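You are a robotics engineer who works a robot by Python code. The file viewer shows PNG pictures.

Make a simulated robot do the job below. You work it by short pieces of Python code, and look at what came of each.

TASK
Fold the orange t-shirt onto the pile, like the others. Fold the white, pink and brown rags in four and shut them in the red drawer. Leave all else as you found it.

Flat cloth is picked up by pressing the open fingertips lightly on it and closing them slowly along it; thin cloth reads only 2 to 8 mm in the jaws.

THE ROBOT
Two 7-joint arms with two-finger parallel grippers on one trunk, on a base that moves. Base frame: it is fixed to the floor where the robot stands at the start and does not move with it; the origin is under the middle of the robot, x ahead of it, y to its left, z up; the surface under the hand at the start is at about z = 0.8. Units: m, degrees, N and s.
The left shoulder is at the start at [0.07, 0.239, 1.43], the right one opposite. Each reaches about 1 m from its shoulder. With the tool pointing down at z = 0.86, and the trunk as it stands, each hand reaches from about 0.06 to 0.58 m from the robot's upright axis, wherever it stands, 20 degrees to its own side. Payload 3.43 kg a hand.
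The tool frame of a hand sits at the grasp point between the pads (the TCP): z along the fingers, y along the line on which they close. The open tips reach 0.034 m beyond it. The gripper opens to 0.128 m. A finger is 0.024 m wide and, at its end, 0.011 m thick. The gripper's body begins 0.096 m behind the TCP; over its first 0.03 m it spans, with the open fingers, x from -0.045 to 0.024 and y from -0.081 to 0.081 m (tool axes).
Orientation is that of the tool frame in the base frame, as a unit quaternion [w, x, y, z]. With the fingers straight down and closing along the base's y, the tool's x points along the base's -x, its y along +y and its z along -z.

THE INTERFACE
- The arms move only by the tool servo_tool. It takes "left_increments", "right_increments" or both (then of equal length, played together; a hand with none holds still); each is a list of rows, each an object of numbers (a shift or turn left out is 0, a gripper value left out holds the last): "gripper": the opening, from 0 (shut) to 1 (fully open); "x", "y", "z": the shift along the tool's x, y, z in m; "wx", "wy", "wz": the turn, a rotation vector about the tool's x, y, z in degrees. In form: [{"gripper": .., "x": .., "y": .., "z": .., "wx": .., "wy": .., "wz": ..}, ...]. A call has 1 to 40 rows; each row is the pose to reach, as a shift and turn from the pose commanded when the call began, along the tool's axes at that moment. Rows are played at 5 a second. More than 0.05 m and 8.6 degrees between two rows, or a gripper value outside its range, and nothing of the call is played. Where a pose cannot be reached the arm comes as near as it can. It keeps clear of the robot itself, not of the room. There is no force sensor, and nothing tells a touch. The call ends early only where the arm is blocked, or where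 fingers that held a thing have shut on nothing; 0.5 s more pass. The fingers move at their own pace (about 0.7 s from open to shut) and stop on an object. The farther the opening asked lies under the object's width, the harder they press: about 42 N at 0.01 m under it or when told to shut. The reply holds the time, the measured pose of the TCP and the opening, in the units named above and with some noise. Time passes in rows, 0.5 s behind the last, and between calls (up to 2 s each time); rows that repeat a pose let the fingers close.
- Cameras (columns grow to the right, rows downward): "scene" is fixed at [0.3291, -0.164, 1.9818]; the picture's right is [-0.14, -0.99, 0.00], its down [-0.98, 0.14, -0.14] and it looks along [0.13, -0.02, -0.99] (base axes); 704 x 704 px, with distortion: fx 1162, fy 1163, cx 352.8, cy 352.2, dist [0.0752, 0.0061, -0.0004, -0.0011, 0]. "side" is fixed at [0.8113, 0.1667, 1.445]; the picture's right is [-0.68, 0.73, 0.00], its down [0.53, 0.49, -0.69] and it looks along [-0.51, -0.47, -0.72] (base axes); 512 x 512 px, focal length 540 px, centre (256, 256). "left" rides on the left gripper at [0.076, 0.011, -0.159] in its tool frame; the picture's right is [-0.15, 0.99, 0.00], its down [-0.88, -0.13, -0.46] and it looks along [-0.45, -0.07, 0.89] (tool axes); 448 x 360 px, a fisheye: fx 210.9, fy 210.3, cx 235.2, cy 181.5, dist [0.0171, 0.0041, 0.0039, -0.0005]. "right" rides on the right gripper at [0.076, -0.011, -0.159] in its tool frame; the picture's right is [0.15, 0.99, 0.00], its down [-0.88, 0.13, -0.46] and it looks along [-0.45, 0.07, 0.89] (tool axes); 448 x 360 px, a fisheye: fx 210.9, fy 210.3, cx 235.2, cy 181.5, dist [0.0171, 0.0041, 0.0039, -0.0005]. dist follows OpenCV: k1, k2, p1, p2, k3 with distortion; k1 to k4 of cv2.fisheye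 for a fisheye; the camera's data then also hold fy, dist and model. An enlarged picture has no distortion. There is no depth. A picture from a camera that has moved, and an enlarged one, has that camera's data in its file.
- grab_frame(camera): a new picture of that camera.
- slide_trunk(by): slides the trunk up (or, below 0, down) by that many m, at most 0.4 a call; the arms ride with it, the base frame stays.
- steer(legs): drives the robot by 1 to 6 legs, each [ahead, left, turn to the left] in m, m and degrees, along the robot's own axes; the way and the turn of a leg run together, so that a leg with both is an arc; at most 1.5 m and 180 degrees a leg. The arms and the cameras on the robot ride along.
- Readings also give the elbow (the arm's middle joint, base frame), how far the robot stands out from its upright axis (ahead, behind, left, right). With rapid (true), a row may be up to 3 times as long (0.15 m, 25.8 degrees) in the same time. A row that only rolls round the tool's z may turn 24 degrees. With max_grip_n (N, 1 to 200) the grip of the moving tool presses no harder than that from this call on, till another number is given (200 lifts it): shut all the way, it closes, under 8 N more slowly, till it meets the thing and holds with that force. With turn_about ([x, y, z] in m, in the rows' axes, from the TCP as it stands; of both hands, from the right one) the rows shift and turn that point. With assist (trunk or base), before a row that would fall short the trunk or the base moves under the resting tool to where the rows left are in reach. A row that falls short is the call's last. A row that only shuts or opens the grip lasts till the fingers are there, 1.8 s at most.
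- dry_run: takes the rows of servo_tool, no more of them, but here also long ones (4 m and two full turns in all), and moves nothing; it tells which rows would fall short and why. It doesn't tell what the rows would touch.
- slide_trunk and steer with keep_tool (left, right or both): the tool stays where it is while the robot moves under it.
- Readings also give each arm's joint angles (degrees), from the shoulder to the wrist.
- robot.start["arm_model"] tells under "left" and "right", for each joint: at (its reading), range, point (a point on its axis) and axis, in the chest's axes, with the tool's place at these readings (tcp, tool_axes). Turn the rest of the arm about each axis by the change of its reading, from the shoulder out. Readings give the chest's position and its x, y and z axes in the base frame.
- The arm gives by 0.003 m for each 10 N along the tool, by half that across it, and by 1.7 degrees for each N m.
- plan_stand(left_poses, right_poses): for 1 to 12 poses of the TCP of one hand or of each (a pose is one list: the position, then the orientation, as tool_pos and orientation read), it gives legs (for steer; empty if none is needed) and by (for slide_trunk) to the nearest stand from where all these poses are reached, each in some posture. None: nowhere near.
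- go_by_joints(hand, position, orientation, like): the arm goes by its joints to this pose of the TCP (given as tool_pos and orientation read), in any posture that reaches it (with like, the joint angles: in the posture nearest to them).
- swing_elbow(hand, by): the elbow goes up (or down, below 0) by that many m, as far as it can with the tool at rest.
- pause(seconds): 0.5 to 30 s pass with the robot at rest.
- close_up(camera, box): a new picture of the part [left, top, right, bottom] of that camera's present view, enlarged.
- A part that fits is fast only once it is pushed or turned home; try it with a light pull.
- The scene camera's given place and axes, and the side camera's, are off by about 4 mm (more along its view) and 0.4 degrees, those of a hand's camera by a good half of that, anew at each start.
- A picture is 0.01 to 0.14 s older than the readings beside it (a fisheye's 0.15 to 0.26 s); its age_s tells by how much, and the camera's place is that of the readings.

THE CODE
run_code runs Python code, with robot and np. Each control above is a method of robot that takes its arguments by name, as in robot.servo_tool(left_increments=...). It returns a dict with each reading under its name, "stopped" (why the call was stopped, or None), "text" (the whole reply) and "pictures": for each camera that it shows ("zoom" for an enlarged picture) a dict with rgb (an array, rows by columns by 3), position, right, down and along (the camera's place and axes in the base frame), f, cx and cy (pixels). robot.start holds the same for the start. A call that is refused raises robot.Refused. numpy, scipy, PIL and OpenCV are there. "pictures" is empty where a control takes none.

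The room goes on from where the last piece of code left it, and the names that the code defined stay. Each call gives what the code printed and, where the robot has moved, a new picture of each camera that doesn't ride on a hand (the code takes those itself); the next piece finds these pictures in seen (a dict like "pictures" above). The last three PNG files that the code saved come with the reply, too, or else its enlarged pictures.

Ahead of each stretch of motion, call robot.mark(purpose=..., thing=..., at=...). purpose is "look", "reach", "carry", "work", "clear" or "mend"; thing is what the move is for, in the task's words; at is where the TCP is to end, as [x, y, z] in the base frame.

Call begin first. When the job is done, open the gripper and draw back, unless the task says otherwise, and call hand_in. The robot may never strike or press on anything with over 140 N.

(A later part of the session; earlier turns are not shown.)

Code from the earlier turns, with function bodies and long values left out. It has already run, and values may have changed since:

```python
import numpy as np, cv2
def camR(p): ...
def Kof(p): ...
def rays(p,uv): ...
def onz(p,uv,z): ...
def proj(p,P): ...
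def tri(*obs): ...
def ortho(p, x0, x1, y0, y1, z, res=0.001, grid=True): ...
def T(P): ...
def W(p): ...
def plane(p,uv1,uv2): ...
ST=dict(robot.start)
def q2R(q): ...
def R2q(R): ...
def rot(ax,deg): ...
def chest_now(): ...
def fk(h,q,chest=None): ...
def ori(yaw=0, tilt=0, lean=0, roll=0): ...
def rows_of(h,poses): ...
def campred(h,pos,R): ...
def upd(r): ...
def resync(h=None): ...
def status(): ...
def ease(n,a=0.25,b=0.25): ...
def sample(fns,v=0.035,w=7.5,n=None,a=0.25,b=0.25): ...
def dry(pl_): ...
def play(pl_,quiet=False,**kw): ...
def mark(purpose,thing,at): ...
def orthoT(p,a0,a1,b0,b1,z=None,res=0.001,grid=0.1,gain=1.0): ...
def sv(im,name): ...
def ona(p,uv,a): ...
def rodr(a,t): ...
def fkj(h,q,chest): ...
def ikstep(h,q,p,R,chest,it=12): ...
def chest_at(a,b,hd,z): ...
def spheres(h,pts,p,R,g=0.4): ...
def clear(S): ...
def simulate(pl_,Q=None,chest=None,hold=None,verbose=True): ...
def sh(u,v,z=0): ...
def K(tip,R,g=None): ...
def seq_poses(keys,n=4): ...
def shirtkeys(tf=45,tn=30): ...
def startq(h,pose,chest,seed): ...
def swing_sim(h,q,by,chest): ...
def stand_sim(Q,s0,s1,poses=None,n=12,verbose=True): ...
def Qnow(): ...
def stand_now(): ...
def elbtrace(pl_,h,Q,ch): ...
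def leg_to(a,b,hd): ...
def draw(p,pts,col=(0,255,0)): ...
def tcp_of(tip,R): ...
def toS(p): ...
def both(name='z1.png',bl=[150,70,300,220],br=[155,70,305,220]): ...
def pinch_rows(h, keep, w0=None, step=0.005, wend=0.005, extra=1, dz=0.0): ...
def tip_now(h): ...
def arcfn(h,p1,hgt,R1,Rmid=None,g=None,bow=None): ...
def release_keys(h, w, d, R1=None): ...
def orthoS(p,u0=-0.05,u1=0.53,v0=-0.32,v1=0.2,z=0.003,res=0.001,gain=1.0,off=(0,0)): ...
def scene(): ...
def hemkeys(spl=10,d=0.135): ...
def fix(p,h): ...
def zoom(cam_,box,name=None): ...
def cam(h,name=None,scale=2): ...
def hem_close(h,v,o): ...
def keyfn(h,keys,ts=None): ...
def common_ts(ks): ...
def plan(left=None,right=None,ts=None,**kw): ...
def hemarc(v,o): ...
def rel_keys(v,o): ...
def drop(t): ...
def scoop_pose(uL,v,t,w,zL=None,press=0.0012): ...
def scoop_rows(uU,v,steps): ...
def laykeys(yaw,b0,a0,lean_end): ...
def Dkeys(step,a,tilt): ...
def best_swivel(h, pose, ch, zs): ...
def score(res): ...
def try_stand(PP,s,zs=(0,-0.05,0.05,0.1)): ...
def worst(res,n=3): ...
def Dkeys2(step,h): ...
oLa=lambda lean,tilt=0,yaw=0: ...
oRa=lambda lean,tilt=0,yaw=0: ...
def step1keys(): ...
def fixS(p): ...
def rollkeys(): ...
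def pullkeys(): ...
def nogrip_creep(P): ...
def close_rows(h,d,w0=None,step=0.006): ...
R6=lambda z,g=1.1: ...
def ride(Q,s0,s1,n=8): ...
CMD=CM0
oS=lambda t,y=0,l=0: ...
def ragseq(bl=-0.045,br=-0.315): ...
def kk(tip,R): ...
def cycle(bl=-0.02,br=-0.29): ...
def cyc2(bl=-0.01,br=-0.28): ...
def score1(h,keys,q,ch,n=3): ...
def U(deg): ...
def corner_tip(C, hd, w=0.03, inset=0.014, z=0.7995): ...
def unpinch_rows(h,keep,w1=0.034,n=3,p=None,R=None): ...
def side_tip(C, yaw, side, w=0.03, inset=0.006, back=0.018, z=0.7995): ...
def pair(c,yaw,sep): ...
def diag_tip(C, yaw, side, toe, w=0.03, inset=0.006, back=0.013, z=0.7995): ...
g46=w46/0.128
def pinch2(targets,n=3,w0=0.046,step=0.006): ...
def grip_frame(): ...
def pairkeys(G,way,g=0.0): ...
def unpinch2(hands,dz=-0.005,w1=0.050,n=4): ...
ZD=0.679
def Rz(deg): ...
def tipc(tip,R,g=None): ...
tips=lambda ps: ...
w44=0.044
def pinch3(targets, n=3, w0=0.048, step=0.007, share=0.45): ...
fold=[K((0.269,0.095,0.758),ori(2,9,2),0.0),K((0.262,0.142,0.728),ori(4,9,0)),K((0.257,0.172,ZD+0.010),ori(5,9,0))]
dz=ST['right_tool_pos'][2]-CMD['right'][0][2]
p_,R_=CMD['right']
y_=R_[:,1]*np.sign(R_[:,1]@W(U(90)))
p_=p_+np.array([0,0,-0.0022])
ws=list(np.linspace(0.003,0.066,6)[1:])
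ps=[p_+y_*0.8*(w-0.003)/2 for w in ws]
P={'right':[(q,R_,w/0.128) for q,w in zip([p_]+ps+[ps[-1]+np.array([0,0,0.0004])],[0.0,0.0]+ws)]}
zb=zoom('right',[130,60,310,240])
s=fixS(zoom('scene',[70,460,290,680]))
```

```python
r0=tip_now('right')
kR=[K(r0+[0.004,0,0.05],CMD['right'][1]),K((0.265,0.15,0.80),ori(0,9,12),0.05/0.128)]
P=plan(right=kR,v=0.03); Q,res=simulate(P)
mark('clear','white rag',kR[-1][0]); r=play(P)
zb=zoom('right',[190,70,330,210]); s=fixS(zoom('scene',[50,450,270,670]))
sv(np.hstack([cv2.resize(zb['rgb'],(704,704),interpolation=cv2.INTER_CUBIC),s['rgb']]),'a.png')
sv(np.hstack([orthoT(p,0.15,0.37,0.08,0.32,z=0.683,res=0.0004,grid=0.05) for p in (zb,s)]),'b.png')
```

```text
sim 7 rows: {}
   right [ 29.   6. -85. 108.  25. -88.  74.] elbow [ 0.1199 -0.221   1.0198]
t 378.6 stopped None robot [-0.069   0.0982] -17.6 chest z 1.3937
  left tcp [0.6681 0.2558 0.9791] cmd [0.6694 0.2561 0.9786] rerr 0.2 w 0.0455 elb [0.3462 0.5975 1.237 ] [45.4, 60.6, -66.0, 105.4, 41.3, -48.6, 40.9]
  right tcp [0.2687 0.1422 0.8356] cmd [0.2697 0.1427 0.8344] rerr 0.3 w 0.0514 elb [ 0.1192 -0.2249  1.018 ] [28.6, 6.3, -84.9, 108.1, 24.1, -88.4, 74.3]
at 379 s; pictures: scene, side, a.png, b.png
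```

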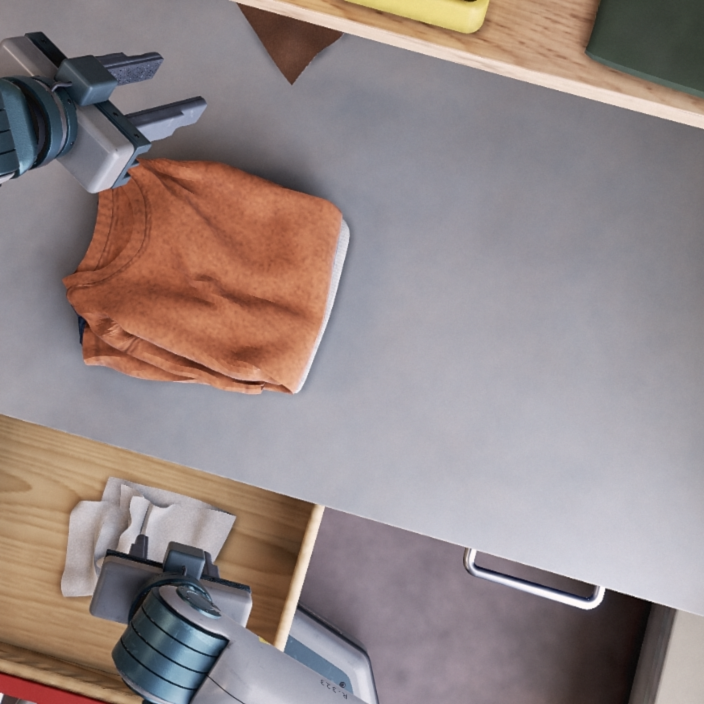

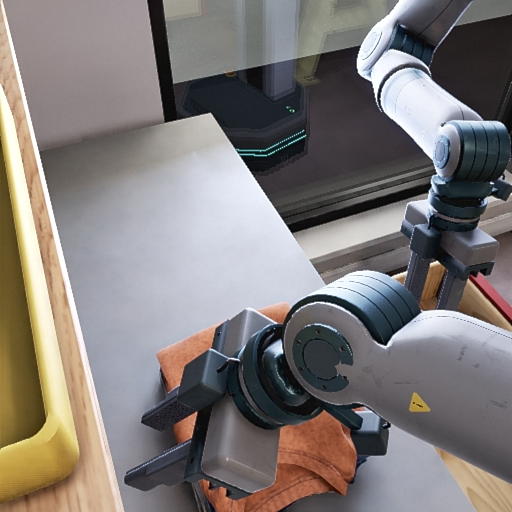

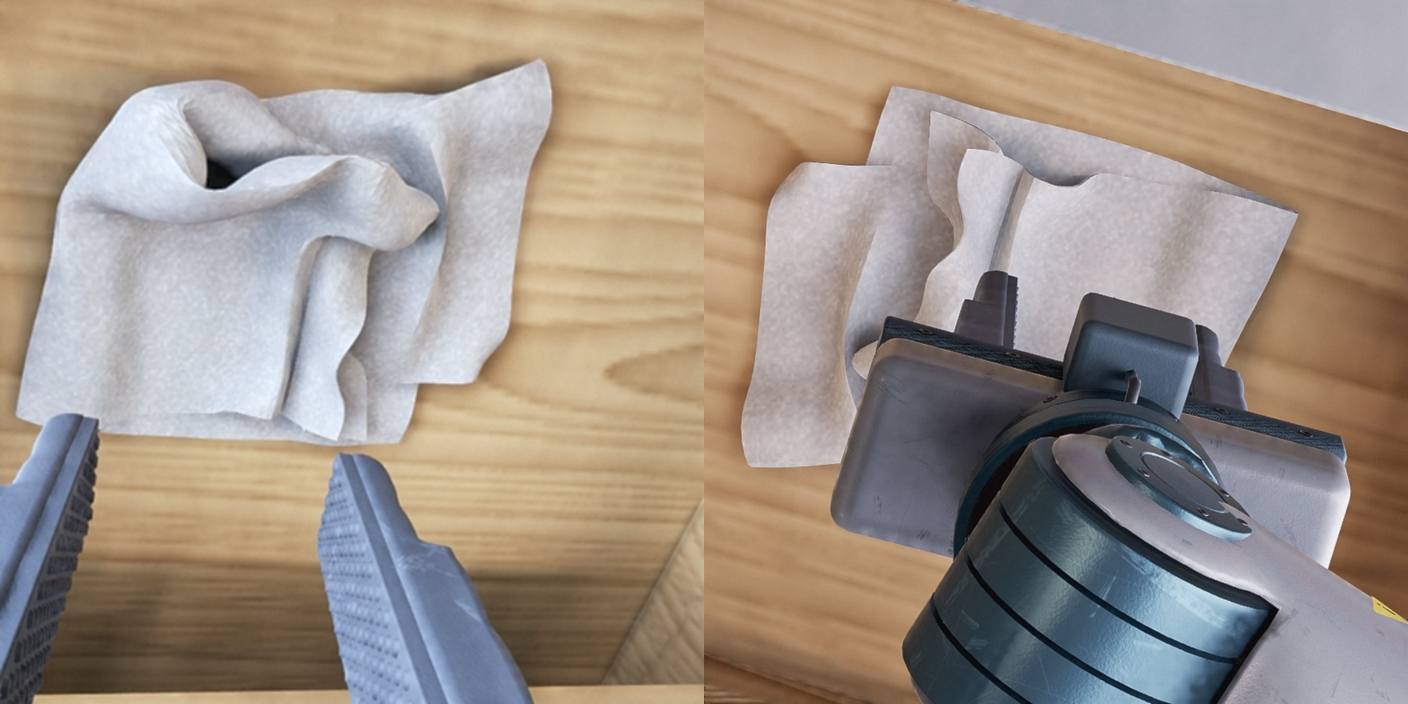

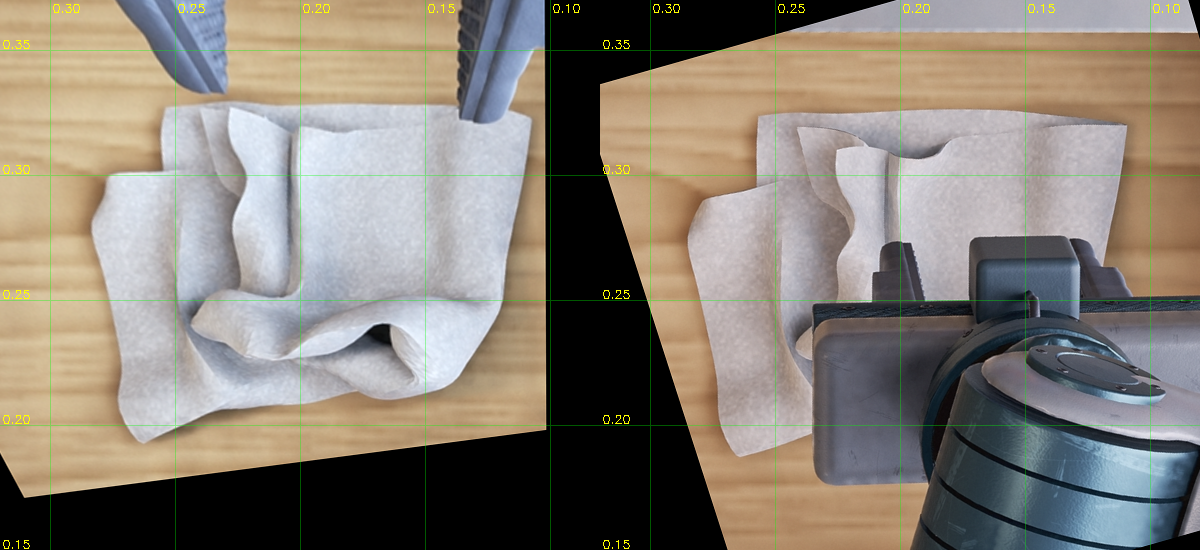

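```python
k=448/704
for a_,b_ in [((750-704,465),(543,59)),((891-704,87),(402,443)),((1298-704,213),(18,416)),((801-704,162),(476,383)),((853-704,358),(438,212)),((968-704,149),(336,440)),((931-704,111),(366,440))]:
    X,e=tri((s,a_),(zb,(b_[0]*k,b_[1]*k))); print(T(X),np.round(e,4))
```

```text
[0.1905 0.262  0.6895] [0.0022 0.0022]
[0.324  0.2544 0.6883] [0.0016 0.0016]
[0.3204 0.1087 0.6879] [0.0003 0.0003]
[0.2928 0.2733 0.6966] [0.0033 0.0033]
[0.2347 0.2365 0.7017] [0.002 0.002]
[0.3119 0.2182 0.7105] [0.0019 0.0019]
[0.3202 0.2372 0.6939] [0.002 0.002]
at 379 s; pictures: none, as the robot has not moved
```

```python
Rm=oRa(0,-3); c0=np.array([0.274,0.190,0.6765])
kR=[K((0.27,0.165,0.775),ori(0,3,6,-45),0.03/0.128),K(c0+[0,0,0.04],Rm,0.012/0.128),K(c0,Rm,0.012/0.128)]
P=plan(right=kR,v=0.025,w=8.3,a=0.15,b=0.2); Q,res=simulate(P); d=dry(P)
mark('mend','white rag',kR[-1][0]); r=play(P)
print('deflection',ST['right_tool_pos'][2]-CMD['right'][0][2])
zb=zoom('right',[130,60,310,240]); s=fixS(zoom('scene',[50,450,270,670]))
sv(np.hstack([cv2.resize(zb['rgb'],(704,704),interpolation=cv2.INTER_CUBIC),s['rgb']]),'a.png')
```

```text
sim 15 rows: {'right lim': (11.54, 14, 'j2'), 'right table': (-0.006, 14, 'body')}
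   right [  43.  -11. -111.   71.   50.  -71.   -9.] elbow [ 0.2208 -0.1164  1.0831]
15 rows: every row is in reach
t 382.1 stopped None robot [-0.0689  0.0982] -17.6 chest z 1.394
  left tcp [0.668  0.2559 0.9791] cmd [0.6694 0.2561 0.9786] rerr 0.2 w 0.0455 elb [0.3462 0.5975 1.238 ] [45.3, 60.6, -66.0, 105.5, 41.2, -48.7, 41.0]
  right tcp [0.2743 0.19   0.7115] cmd [0.2758 0.19   0.7105] rerr 0.2 w 0.0115 elb [ 0.2175 -0.1163  1.081 ] [42.3, -11.9, -111.1, 71.0, 49.3, -70.9, -8.7]
deflection 0.0010465958183444313
at 382 s; pictures: scene, side, a.png
```

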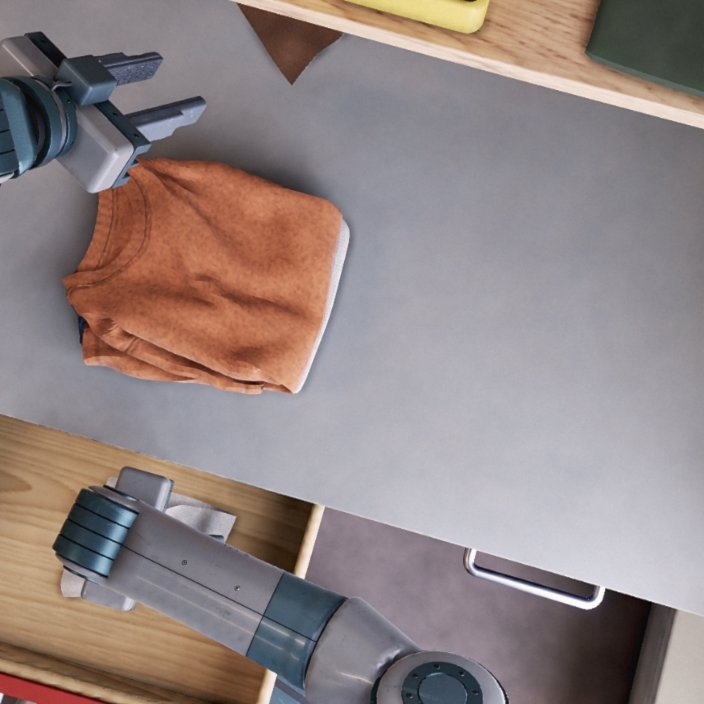

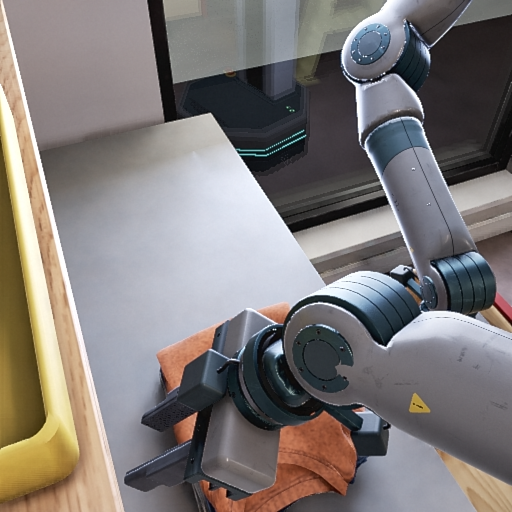

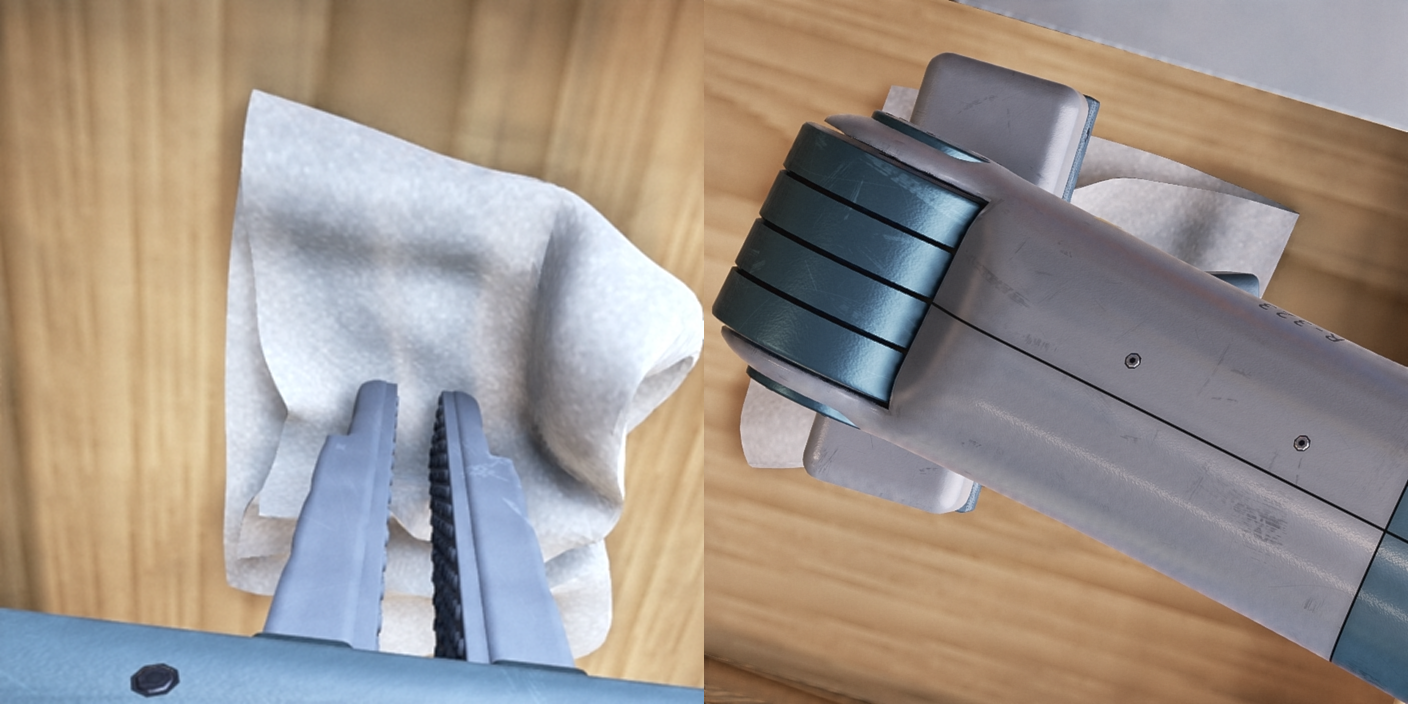

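```python
p_,R_=CMD['right']; y_=R_[:,1]*np.sign(R_[:,1]@W(U(180))); p_=p_+np.array([0,0,-0.002])
ws=list(np.linspace(0.012,0.10,7)[1:]); ps=[p_+y_*(w-0.012)/2 for w in ws]
P={'right':[(q,R_,w/0.128) for q,w in zip([p_]+ps+[ps[-1]+np.array([0,0,0.0004])],[0.012,0.012]+ws)]}
mark('mend','white rag',T(P['right'][-1][0])); r=play(P)
print('deflection',ST['right_tool_pos'][2]-CMD['right'][0][2])
zb=zoom('right',[130,60,310,240]); s=fixS(zoom('scene',[50,450,270,670]))
sv(np.hstack([cv2.resize(zb['rgb'],(704,704),interpolation=cv2.INTER_CUBIC),s['rgb']]),'a.png')
```

```text
t 384.0 stopped None robot [-0.0689  0.0982] -17.6 chest z 1.394
  left tcp [0.668  0.2559 0.979 ] cmd [0.6694 0.2561 0.9786] rerr 0.2 w 0.0455 elb [0.3462 0.5975 1.238 ] [45.3, 60.6, -66.0, 105.4, 41.2, -48.7, 40.9]
  right tcp [0.2323 0.1899 0.7126] cmd [0.2318 0.19   0.7112] rerr 0.6 w 0.0999 elb [ 0.2086 -0.1258  1.072 ] [41.0, -10.3, -113.6, 77.7, 45.6, -72.7, -2.1]
deflection 0.001443813743654987
at 385 s; pictures: scene, side, a.png
```

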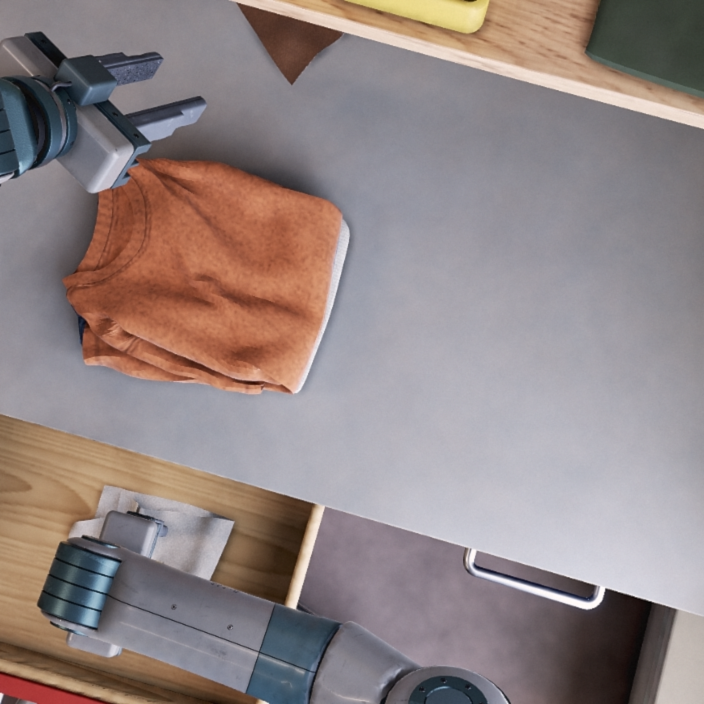

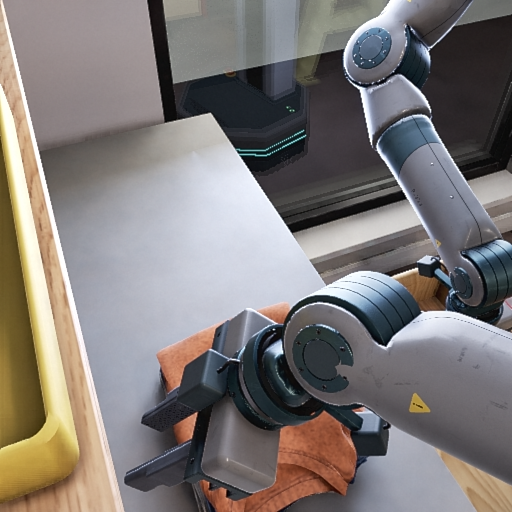

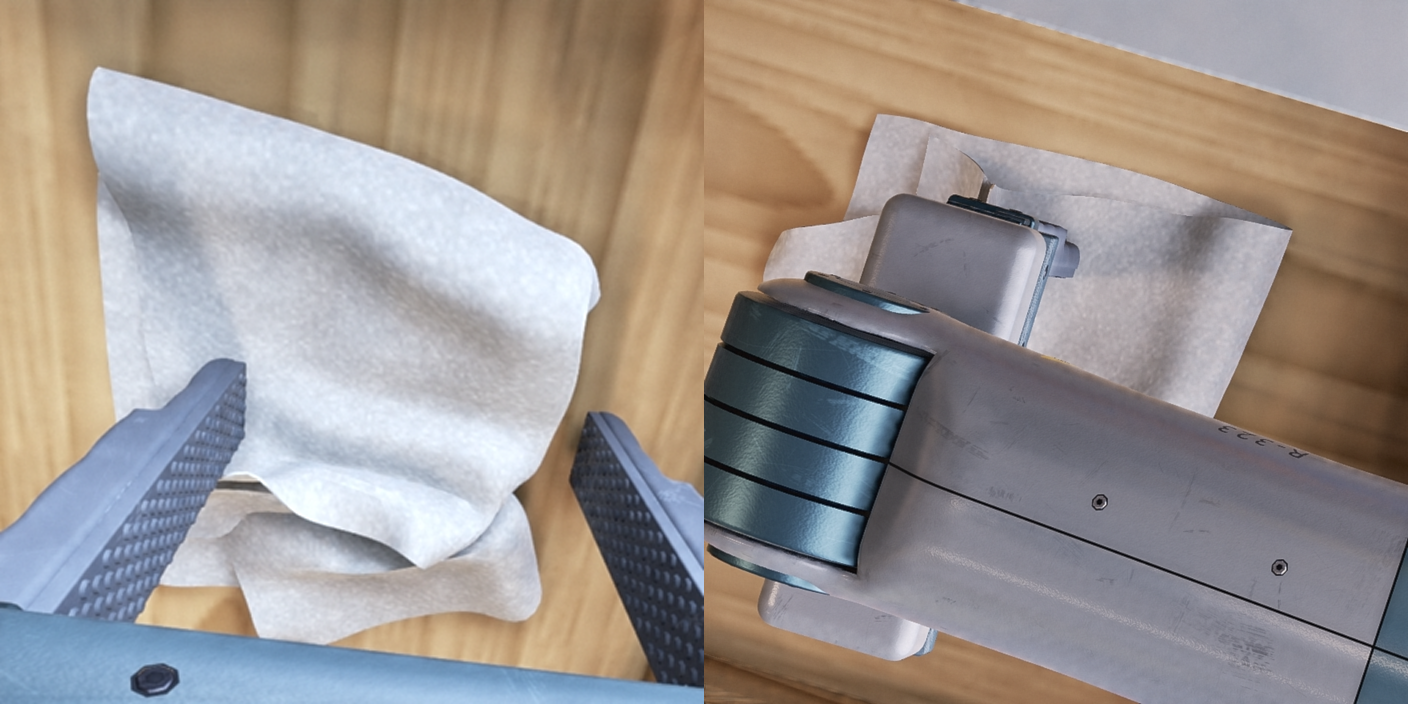

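```python
r0=tip_now('right'); Rm2=ori(3,6,1.5)
kR=[K(r0+[0,0,0.04],CMD['right'][1],0.085/0.128),K((0.245,0.19,0.728),Rm2,0.036/0.128)]
P=plan(right=kR,ts=[0.2,1],v=0.025,w=8.4,a=0.12,b=0.12); Q,res=simulate(P)
mark('mend','white rag',kR[-1][0]); r=play(P)
zb2=zoom('right',[150,60,330,240]); s=fixS(zoom('scene',[50,450,270,670]))
sv(np.hstack([cv2.resize(zb2['rgb'],(704,704),interpolation=cv2.INTER_CUBIC),s['rgb']]),'a.png')
sv(np.hstack([orthoT(p,0.15,0.37,0.08,0.32,z=0.683,res=0.0004,grid=0.02) for p in (zb2,zb)]),'b.png')
```

```text
sim 15 rows: {'right lim': (13.456, 0, 'j2'), 'right table': (0.036, 0, 'body'), 'right drawerF': (0.045, 0, 'body')}
   right [ 27.  -4. -92.  90.  22. -89.  73.] elbow [ 0.1272 -0.141   1.0154]
t 389.8 stopped None robot [-0.0689  0.0982] -17.6 chest z 1.3942
  left tcp [0.6681 0.2558 0.9791] cmd [0.6694 0.2561 0.9786] rerr 0.2 w 0.0455 elb [0.3466 0.5965 1.238 ] [45.3, 60.5, -66.1, 105.3, 41.2, -48.7, 40.9]
  right tcp [0.2472 0.1887 0.7633] cmd [0.2483 0.1893 0.7625] rerr 0.4 w 0.0348 elb [ 0.1232 -0.1432  1.013 ] [26.3, -4.2, -92.0, 89.7, 20.7, -89.4, 73.3]
at 390 s; pictures: scene, side, a.png, b.png
```

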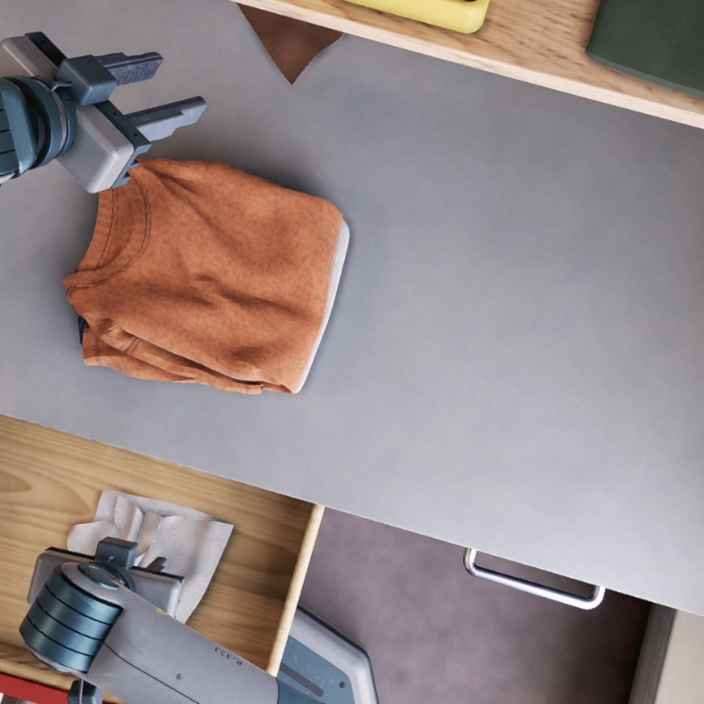

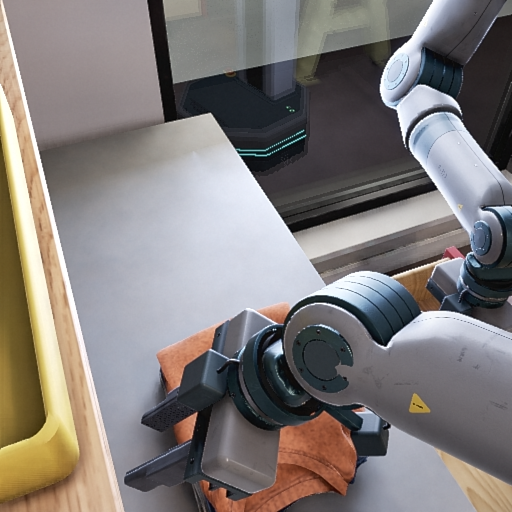

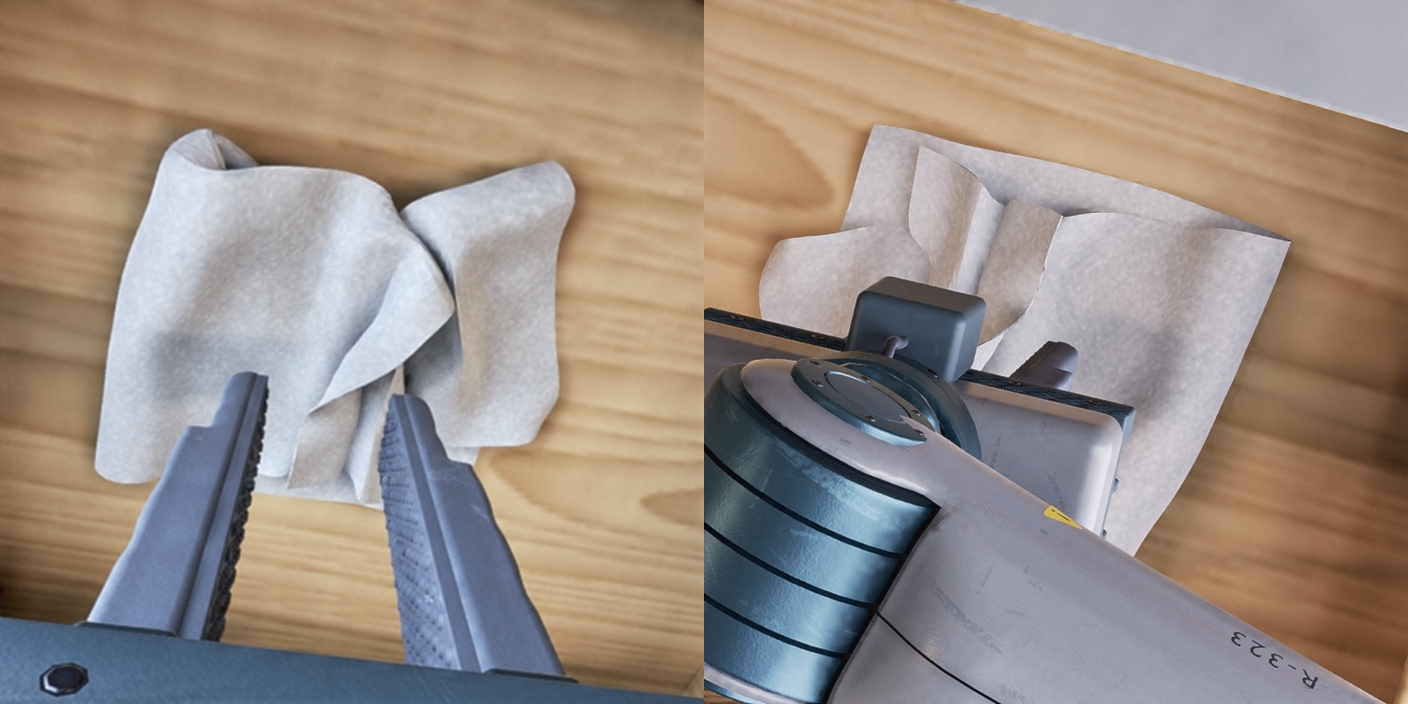

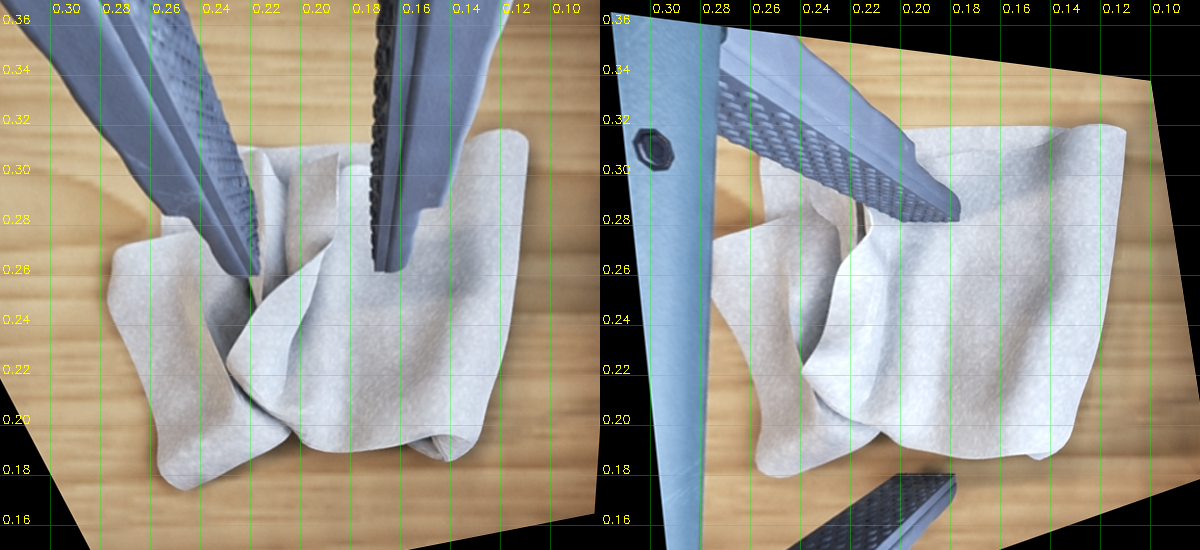

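```python
def hold_stroke(h,c0,R,dirdeg,w0,w1,zc,hover=0.03,n=6):
    # the finger on the side opposite to dirdeg holds; the other strokes along dirdeg
    P=plan(**{h:[K(np.r_[c0[:2],zc+hover],R,w0/0.128),K(np.r_[c0[:2],zc],R,w0/0.128)]},v=0.02,a=0.2,b=0.4)
    p_=P[h][-1][0]; y_=R[:,1]*np.sign(R[:,1]@W(U(dirdeg)))
    ws=list(np.linspace(w0,w1,n+1)[1:]); ps=[p_+y_*(w-w0)/2 for w in ws]
    P[h]+=[(q,R,w/0.128) for q,w in zip(ps+[ps[-1]+np.array([0,0,0.0004])],[w0]+ws)]
    return P
Rm2=ori(0,4,2.2)
P=hold_stroke('right',np.array([0.258,0.165]),Rm2,90,0.012,0.112,0.6742,n=7)
Q,res=simulate(P)
mark('mend','white rag',T(P['right'][-1][0])); r=play(P)
print('deflection',ST['right_tool_pos'][2]-CMD['right'][0][2])
zb2=zoom('right',[130,50,330,250]); s=fixS(zoom('scene',[50,450,270,670]))
sv(np.hstack([cv2.resize(zb2['rgb'],(704,704),interpolation=cv2.INTER_CUBIC),s['rgb']]),'a.png')
```

```text
sim 13 rows: {'right lim': (14.207, 11, 'j2')}
   right [ 24.  -9. -91.  75.  22. -80.  71.] elbow [ 0.1195 -0.1023  1.0139]
t 393.1 stopped None robot [-0.069   0.0982] -17.6 chest z 1.3936
  left tcp [0.6677 0.2559 0.9792] cmd [0.6694 0.2561 0.9786] rerr 0.2 w 0.0455 elb [0.3466 0.5965 1.237 ] [45.4, 60.6, -66.0, 105.4, 41.2, -48.7, 40.9]
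  right tcp [0.2598 0.2135 0.7122] cmd [0.2602 0.2136 0.7107] rerr 0.5 w 0.1117 elb [ 0.147  -0.1106  1.028 ] [29.2, -9.4, -97.9, 75.0, 26.7, -78.5, 77.0]
deflection 0.0014677511601591808
at 393 s; pictures: scene, side, a.png
```

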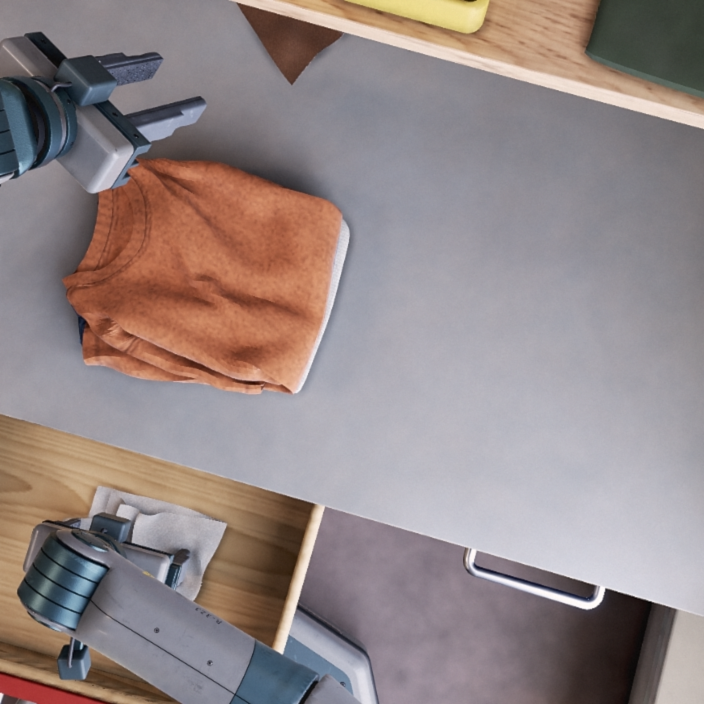

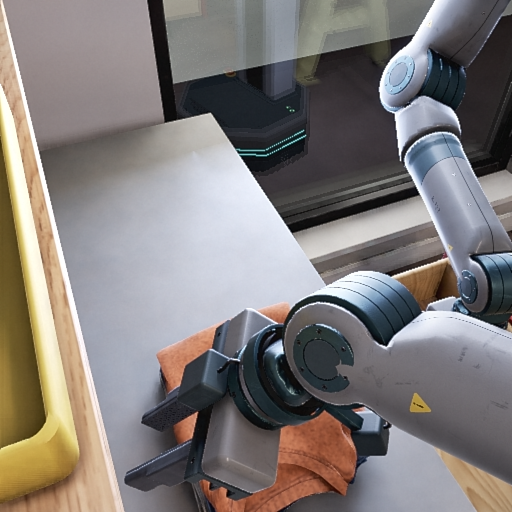

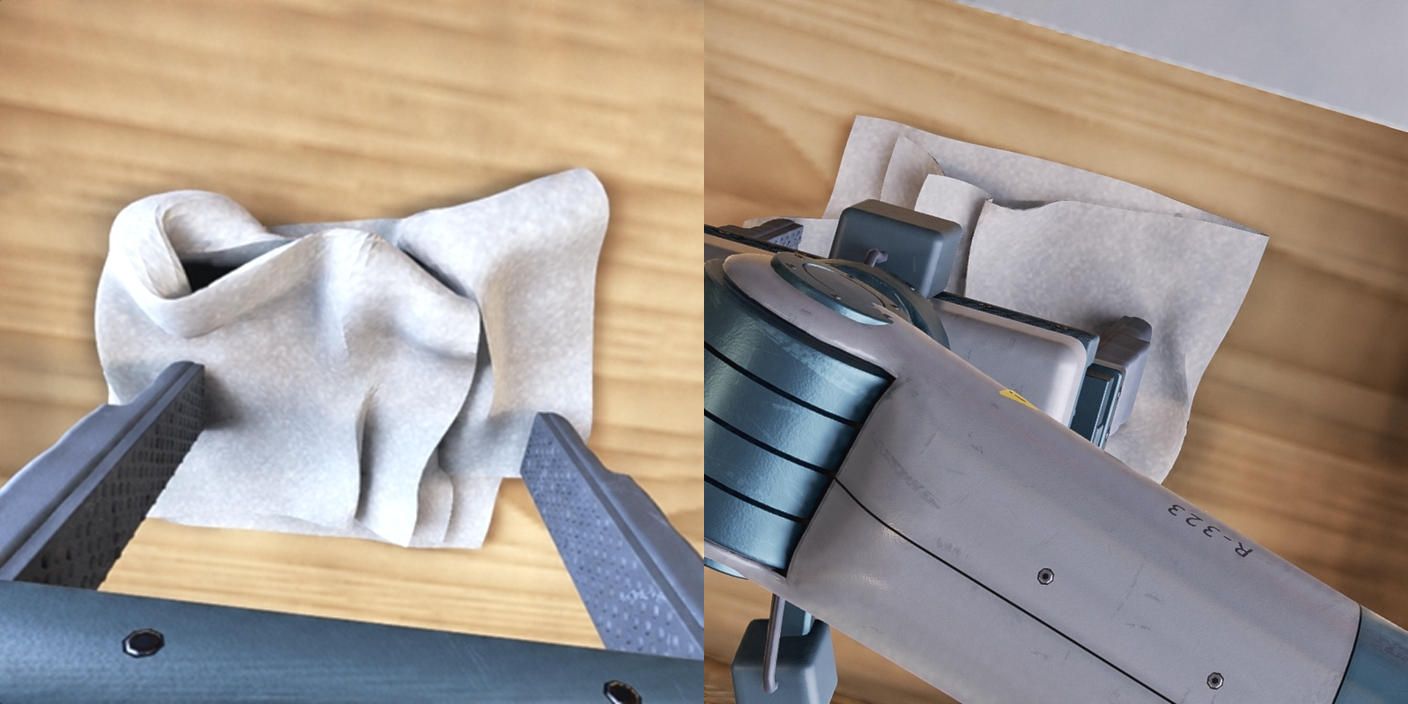

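```python
r0=tip_now('right')
kR=[K(r0+[0.002,0,0.05],CMD['right'][1]),K((0.25,0.12,0.81),ori(0,6,10),0.06/0.128)]
P=plan(right=kR,v=0.035); Q,res=simulate(P)
mark('clear','white rag',kR[-1][0]); r=play(P)
zb=zoom('right',[210,80,350,220]); s=fixS(zoom('scene',[50,450,270,670]))
sv(np.hstack([cv2.resize(zb['rgb'],(704,704),interpolation=cv2.INTER_CUBIC),s['rgb']]),'a.png')
sv(np.hstack([orthoT(p,0.15,0.37,0.08,0.32,z=0.680,res=0.0004,grid=0.05) for p in (zb,s)]),'b.png')
```

```text
sim 8 rows: {'right lim': (14.13, 0, 'j2')}
   right [ 36.   9. -91. 112.  32. -89.  81.] elbow [ 0.1522 -0.2539  1.0472]
t 395.2 stopped None robot [-0.069   0.0982] -17.6 chest z 1.3932
  left tcp [0.6681 0.2562 0.9791] cmd [0.6694 0.2561 0.9786] rerr 0.3 w 0.0455 elb [0.3462 0.5975 1.237 ] [45.4, 60.7, -66.0, 105.4, 41.3, -48.6, 40.8]
  right tcp [0.2524 0.1142 0.8447] cmd [0.2532 0.114  0.844 ] rerr 0.0 w 0.0603 elb [ 0.1506 -0.2558  1.044 ] [35.4, 9.0, -90.8, 112.0, 31.3, -89.3, 80.9]
at 395 s; pictures: scene, side, a.png, b.png
```

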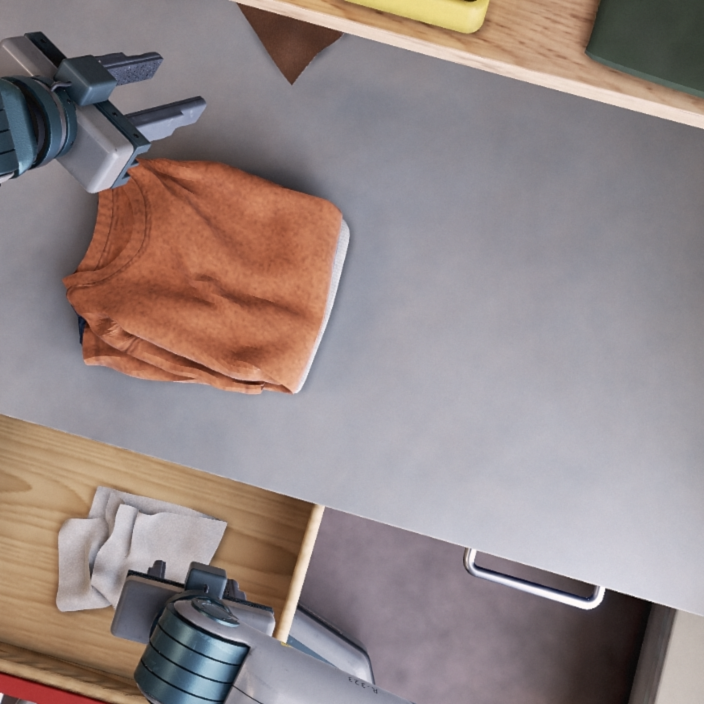

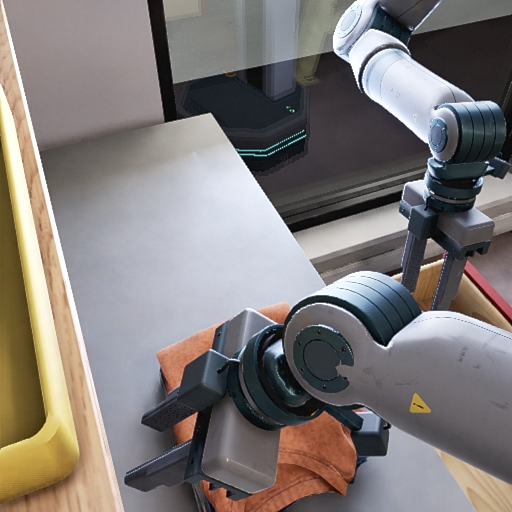

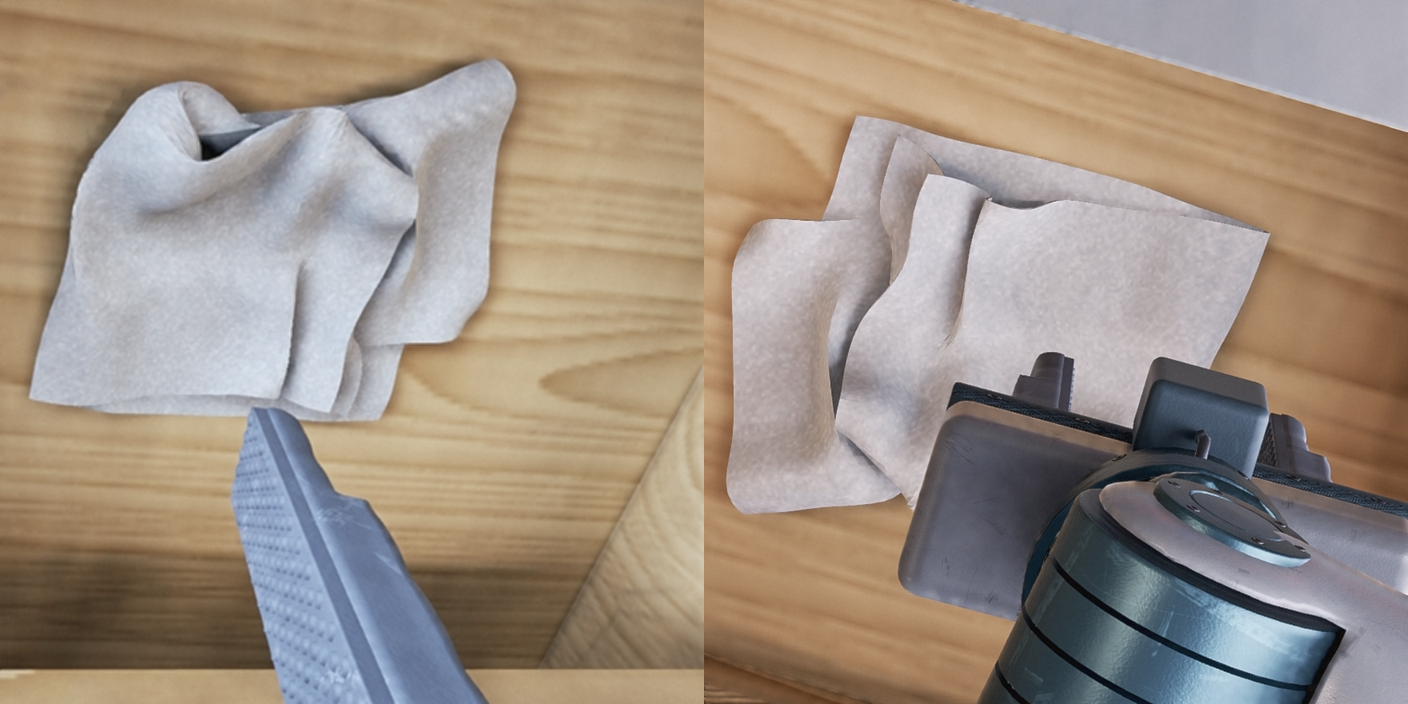

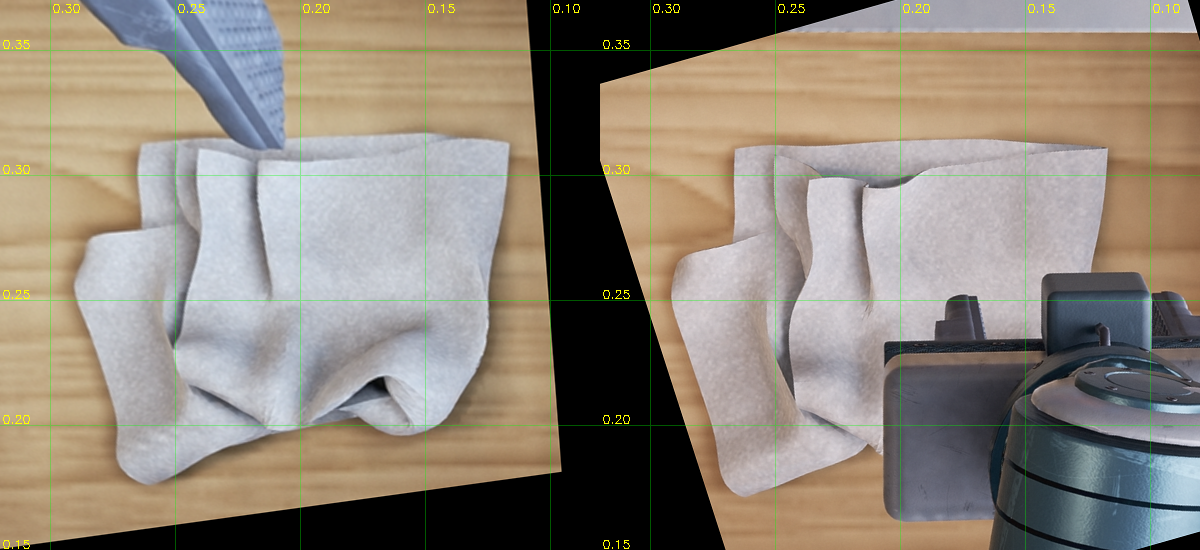

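```python
zl=zoom('left',[150,90,330,270]); zs=fixS(zoom('scene',[210,0,370,160]))
sv(np.hstack([orthoT(zl,0.72,1.04,0.04,0.36,z=0.803,res=0.0005,grid=0.02,gain=1.5),orthoT(zs,0.72,1.04,0.04,0.36,z=0.803,res=0.0005,grid=0.02,gain=1.5)]),'a.png')
sv(cv2.resize(np.clip(zl['rgb']*1.5,0,255).astype(np.uint8),None,fx=1.6,fy=1.6,interpolation=cv2.INTER_CUBIC),'b.png')
```

```text
at 395 s; pictures: a.png, b.png
```

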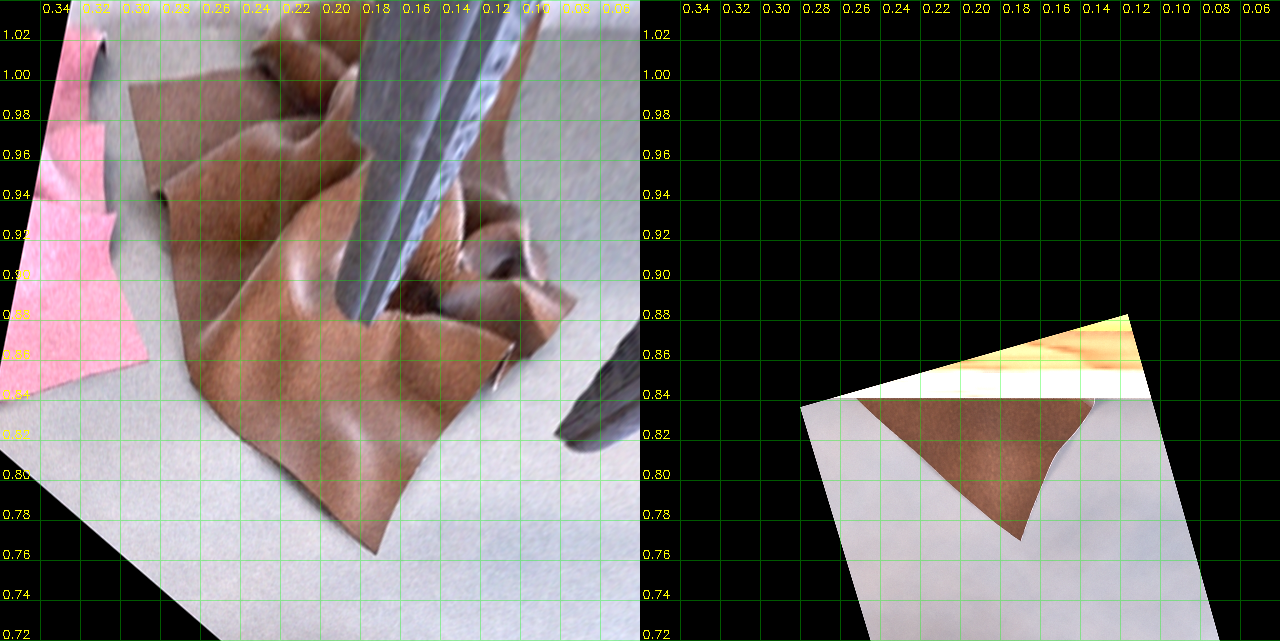

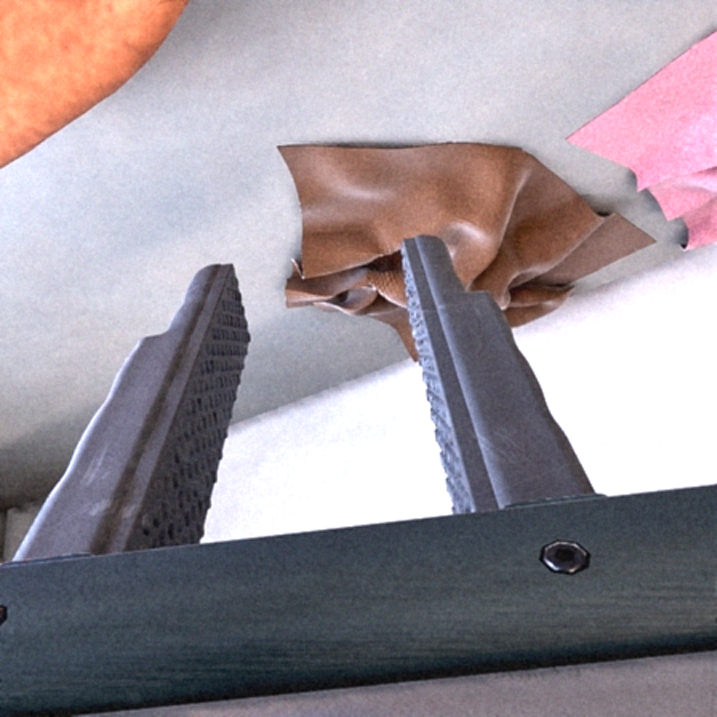

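```python
ZD=0.675
Cb=np.array([0.767,0.171,0]); Rg=ori(-58,33); tg=Cb+0.014*U(14)+0.022*U(32); tg[2]=0.7992
kL=[K((0.745,0.225,0.885),ori(-48,36),g46),K(tg+[-0.008,0.008,0.03],Rg,w44/0.128)]
kR=[K((0.23,-0.02,0.825),ori(15,10,6)),K((0.19,-0.15,0.79),ori(30,12),g46)]
P=plan(left=kL,right=kR,v=0.04); Q,res=simulate(P); d=dry(P)
keysL=[kL[-1][:2],kk(tg,Rg),kk((0.775,0.12,0.83),ori(-48,36)),kk((0.755,-0.02,0.835),ori(-38,38,-3)),kk((0.725,-0.15,0.83),ori(-38,40,-5)),kk((0.61,-0.25,0.822),ori(-45,35)),kk((0.41,-0.245,0.805),ori(-55,16))]
simulate({'left':seq_poses(keysL,4)},Q)
if 'every row' in d['text'] and res['left shelf'][0]>0.02:
    mark('reach','brown rag',kL[-1][0]); r=play(P)
    zl=zoom('left',[140,70,320,250]); sv(np.hstack([cv2.resize(zl['rgb'],(640,640)),orthoT(zl,0.72,0.88,0.10,0.26,z=0.803,res=0.00025,grid=0.02,gain=1.4)[:640]]),'a.png')
```

```text
sim 9 rows: {'left shelf': (0.008, 4, 'wrist')}
   left [ 55.  36. -72.  48.  95. -42. -43.] elbow [0.43   0.4365 1.1918]
   right [  43.   46. -103.  128.   25.  -69.   48.] elbow [ 0.0458 -0.48    1.1567]
9 rows: every row is in reach
sim 24 rows: {'left pile': (0.04, 12, 'cam'), 'left shelf': (0.024, 0, 'fore')}
   left [ 53.  -5. -89.  69.  43. -69.  42.] elbow [0.3706 0.1426 1.1375]
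at 395 s; pictures: scene, side
```

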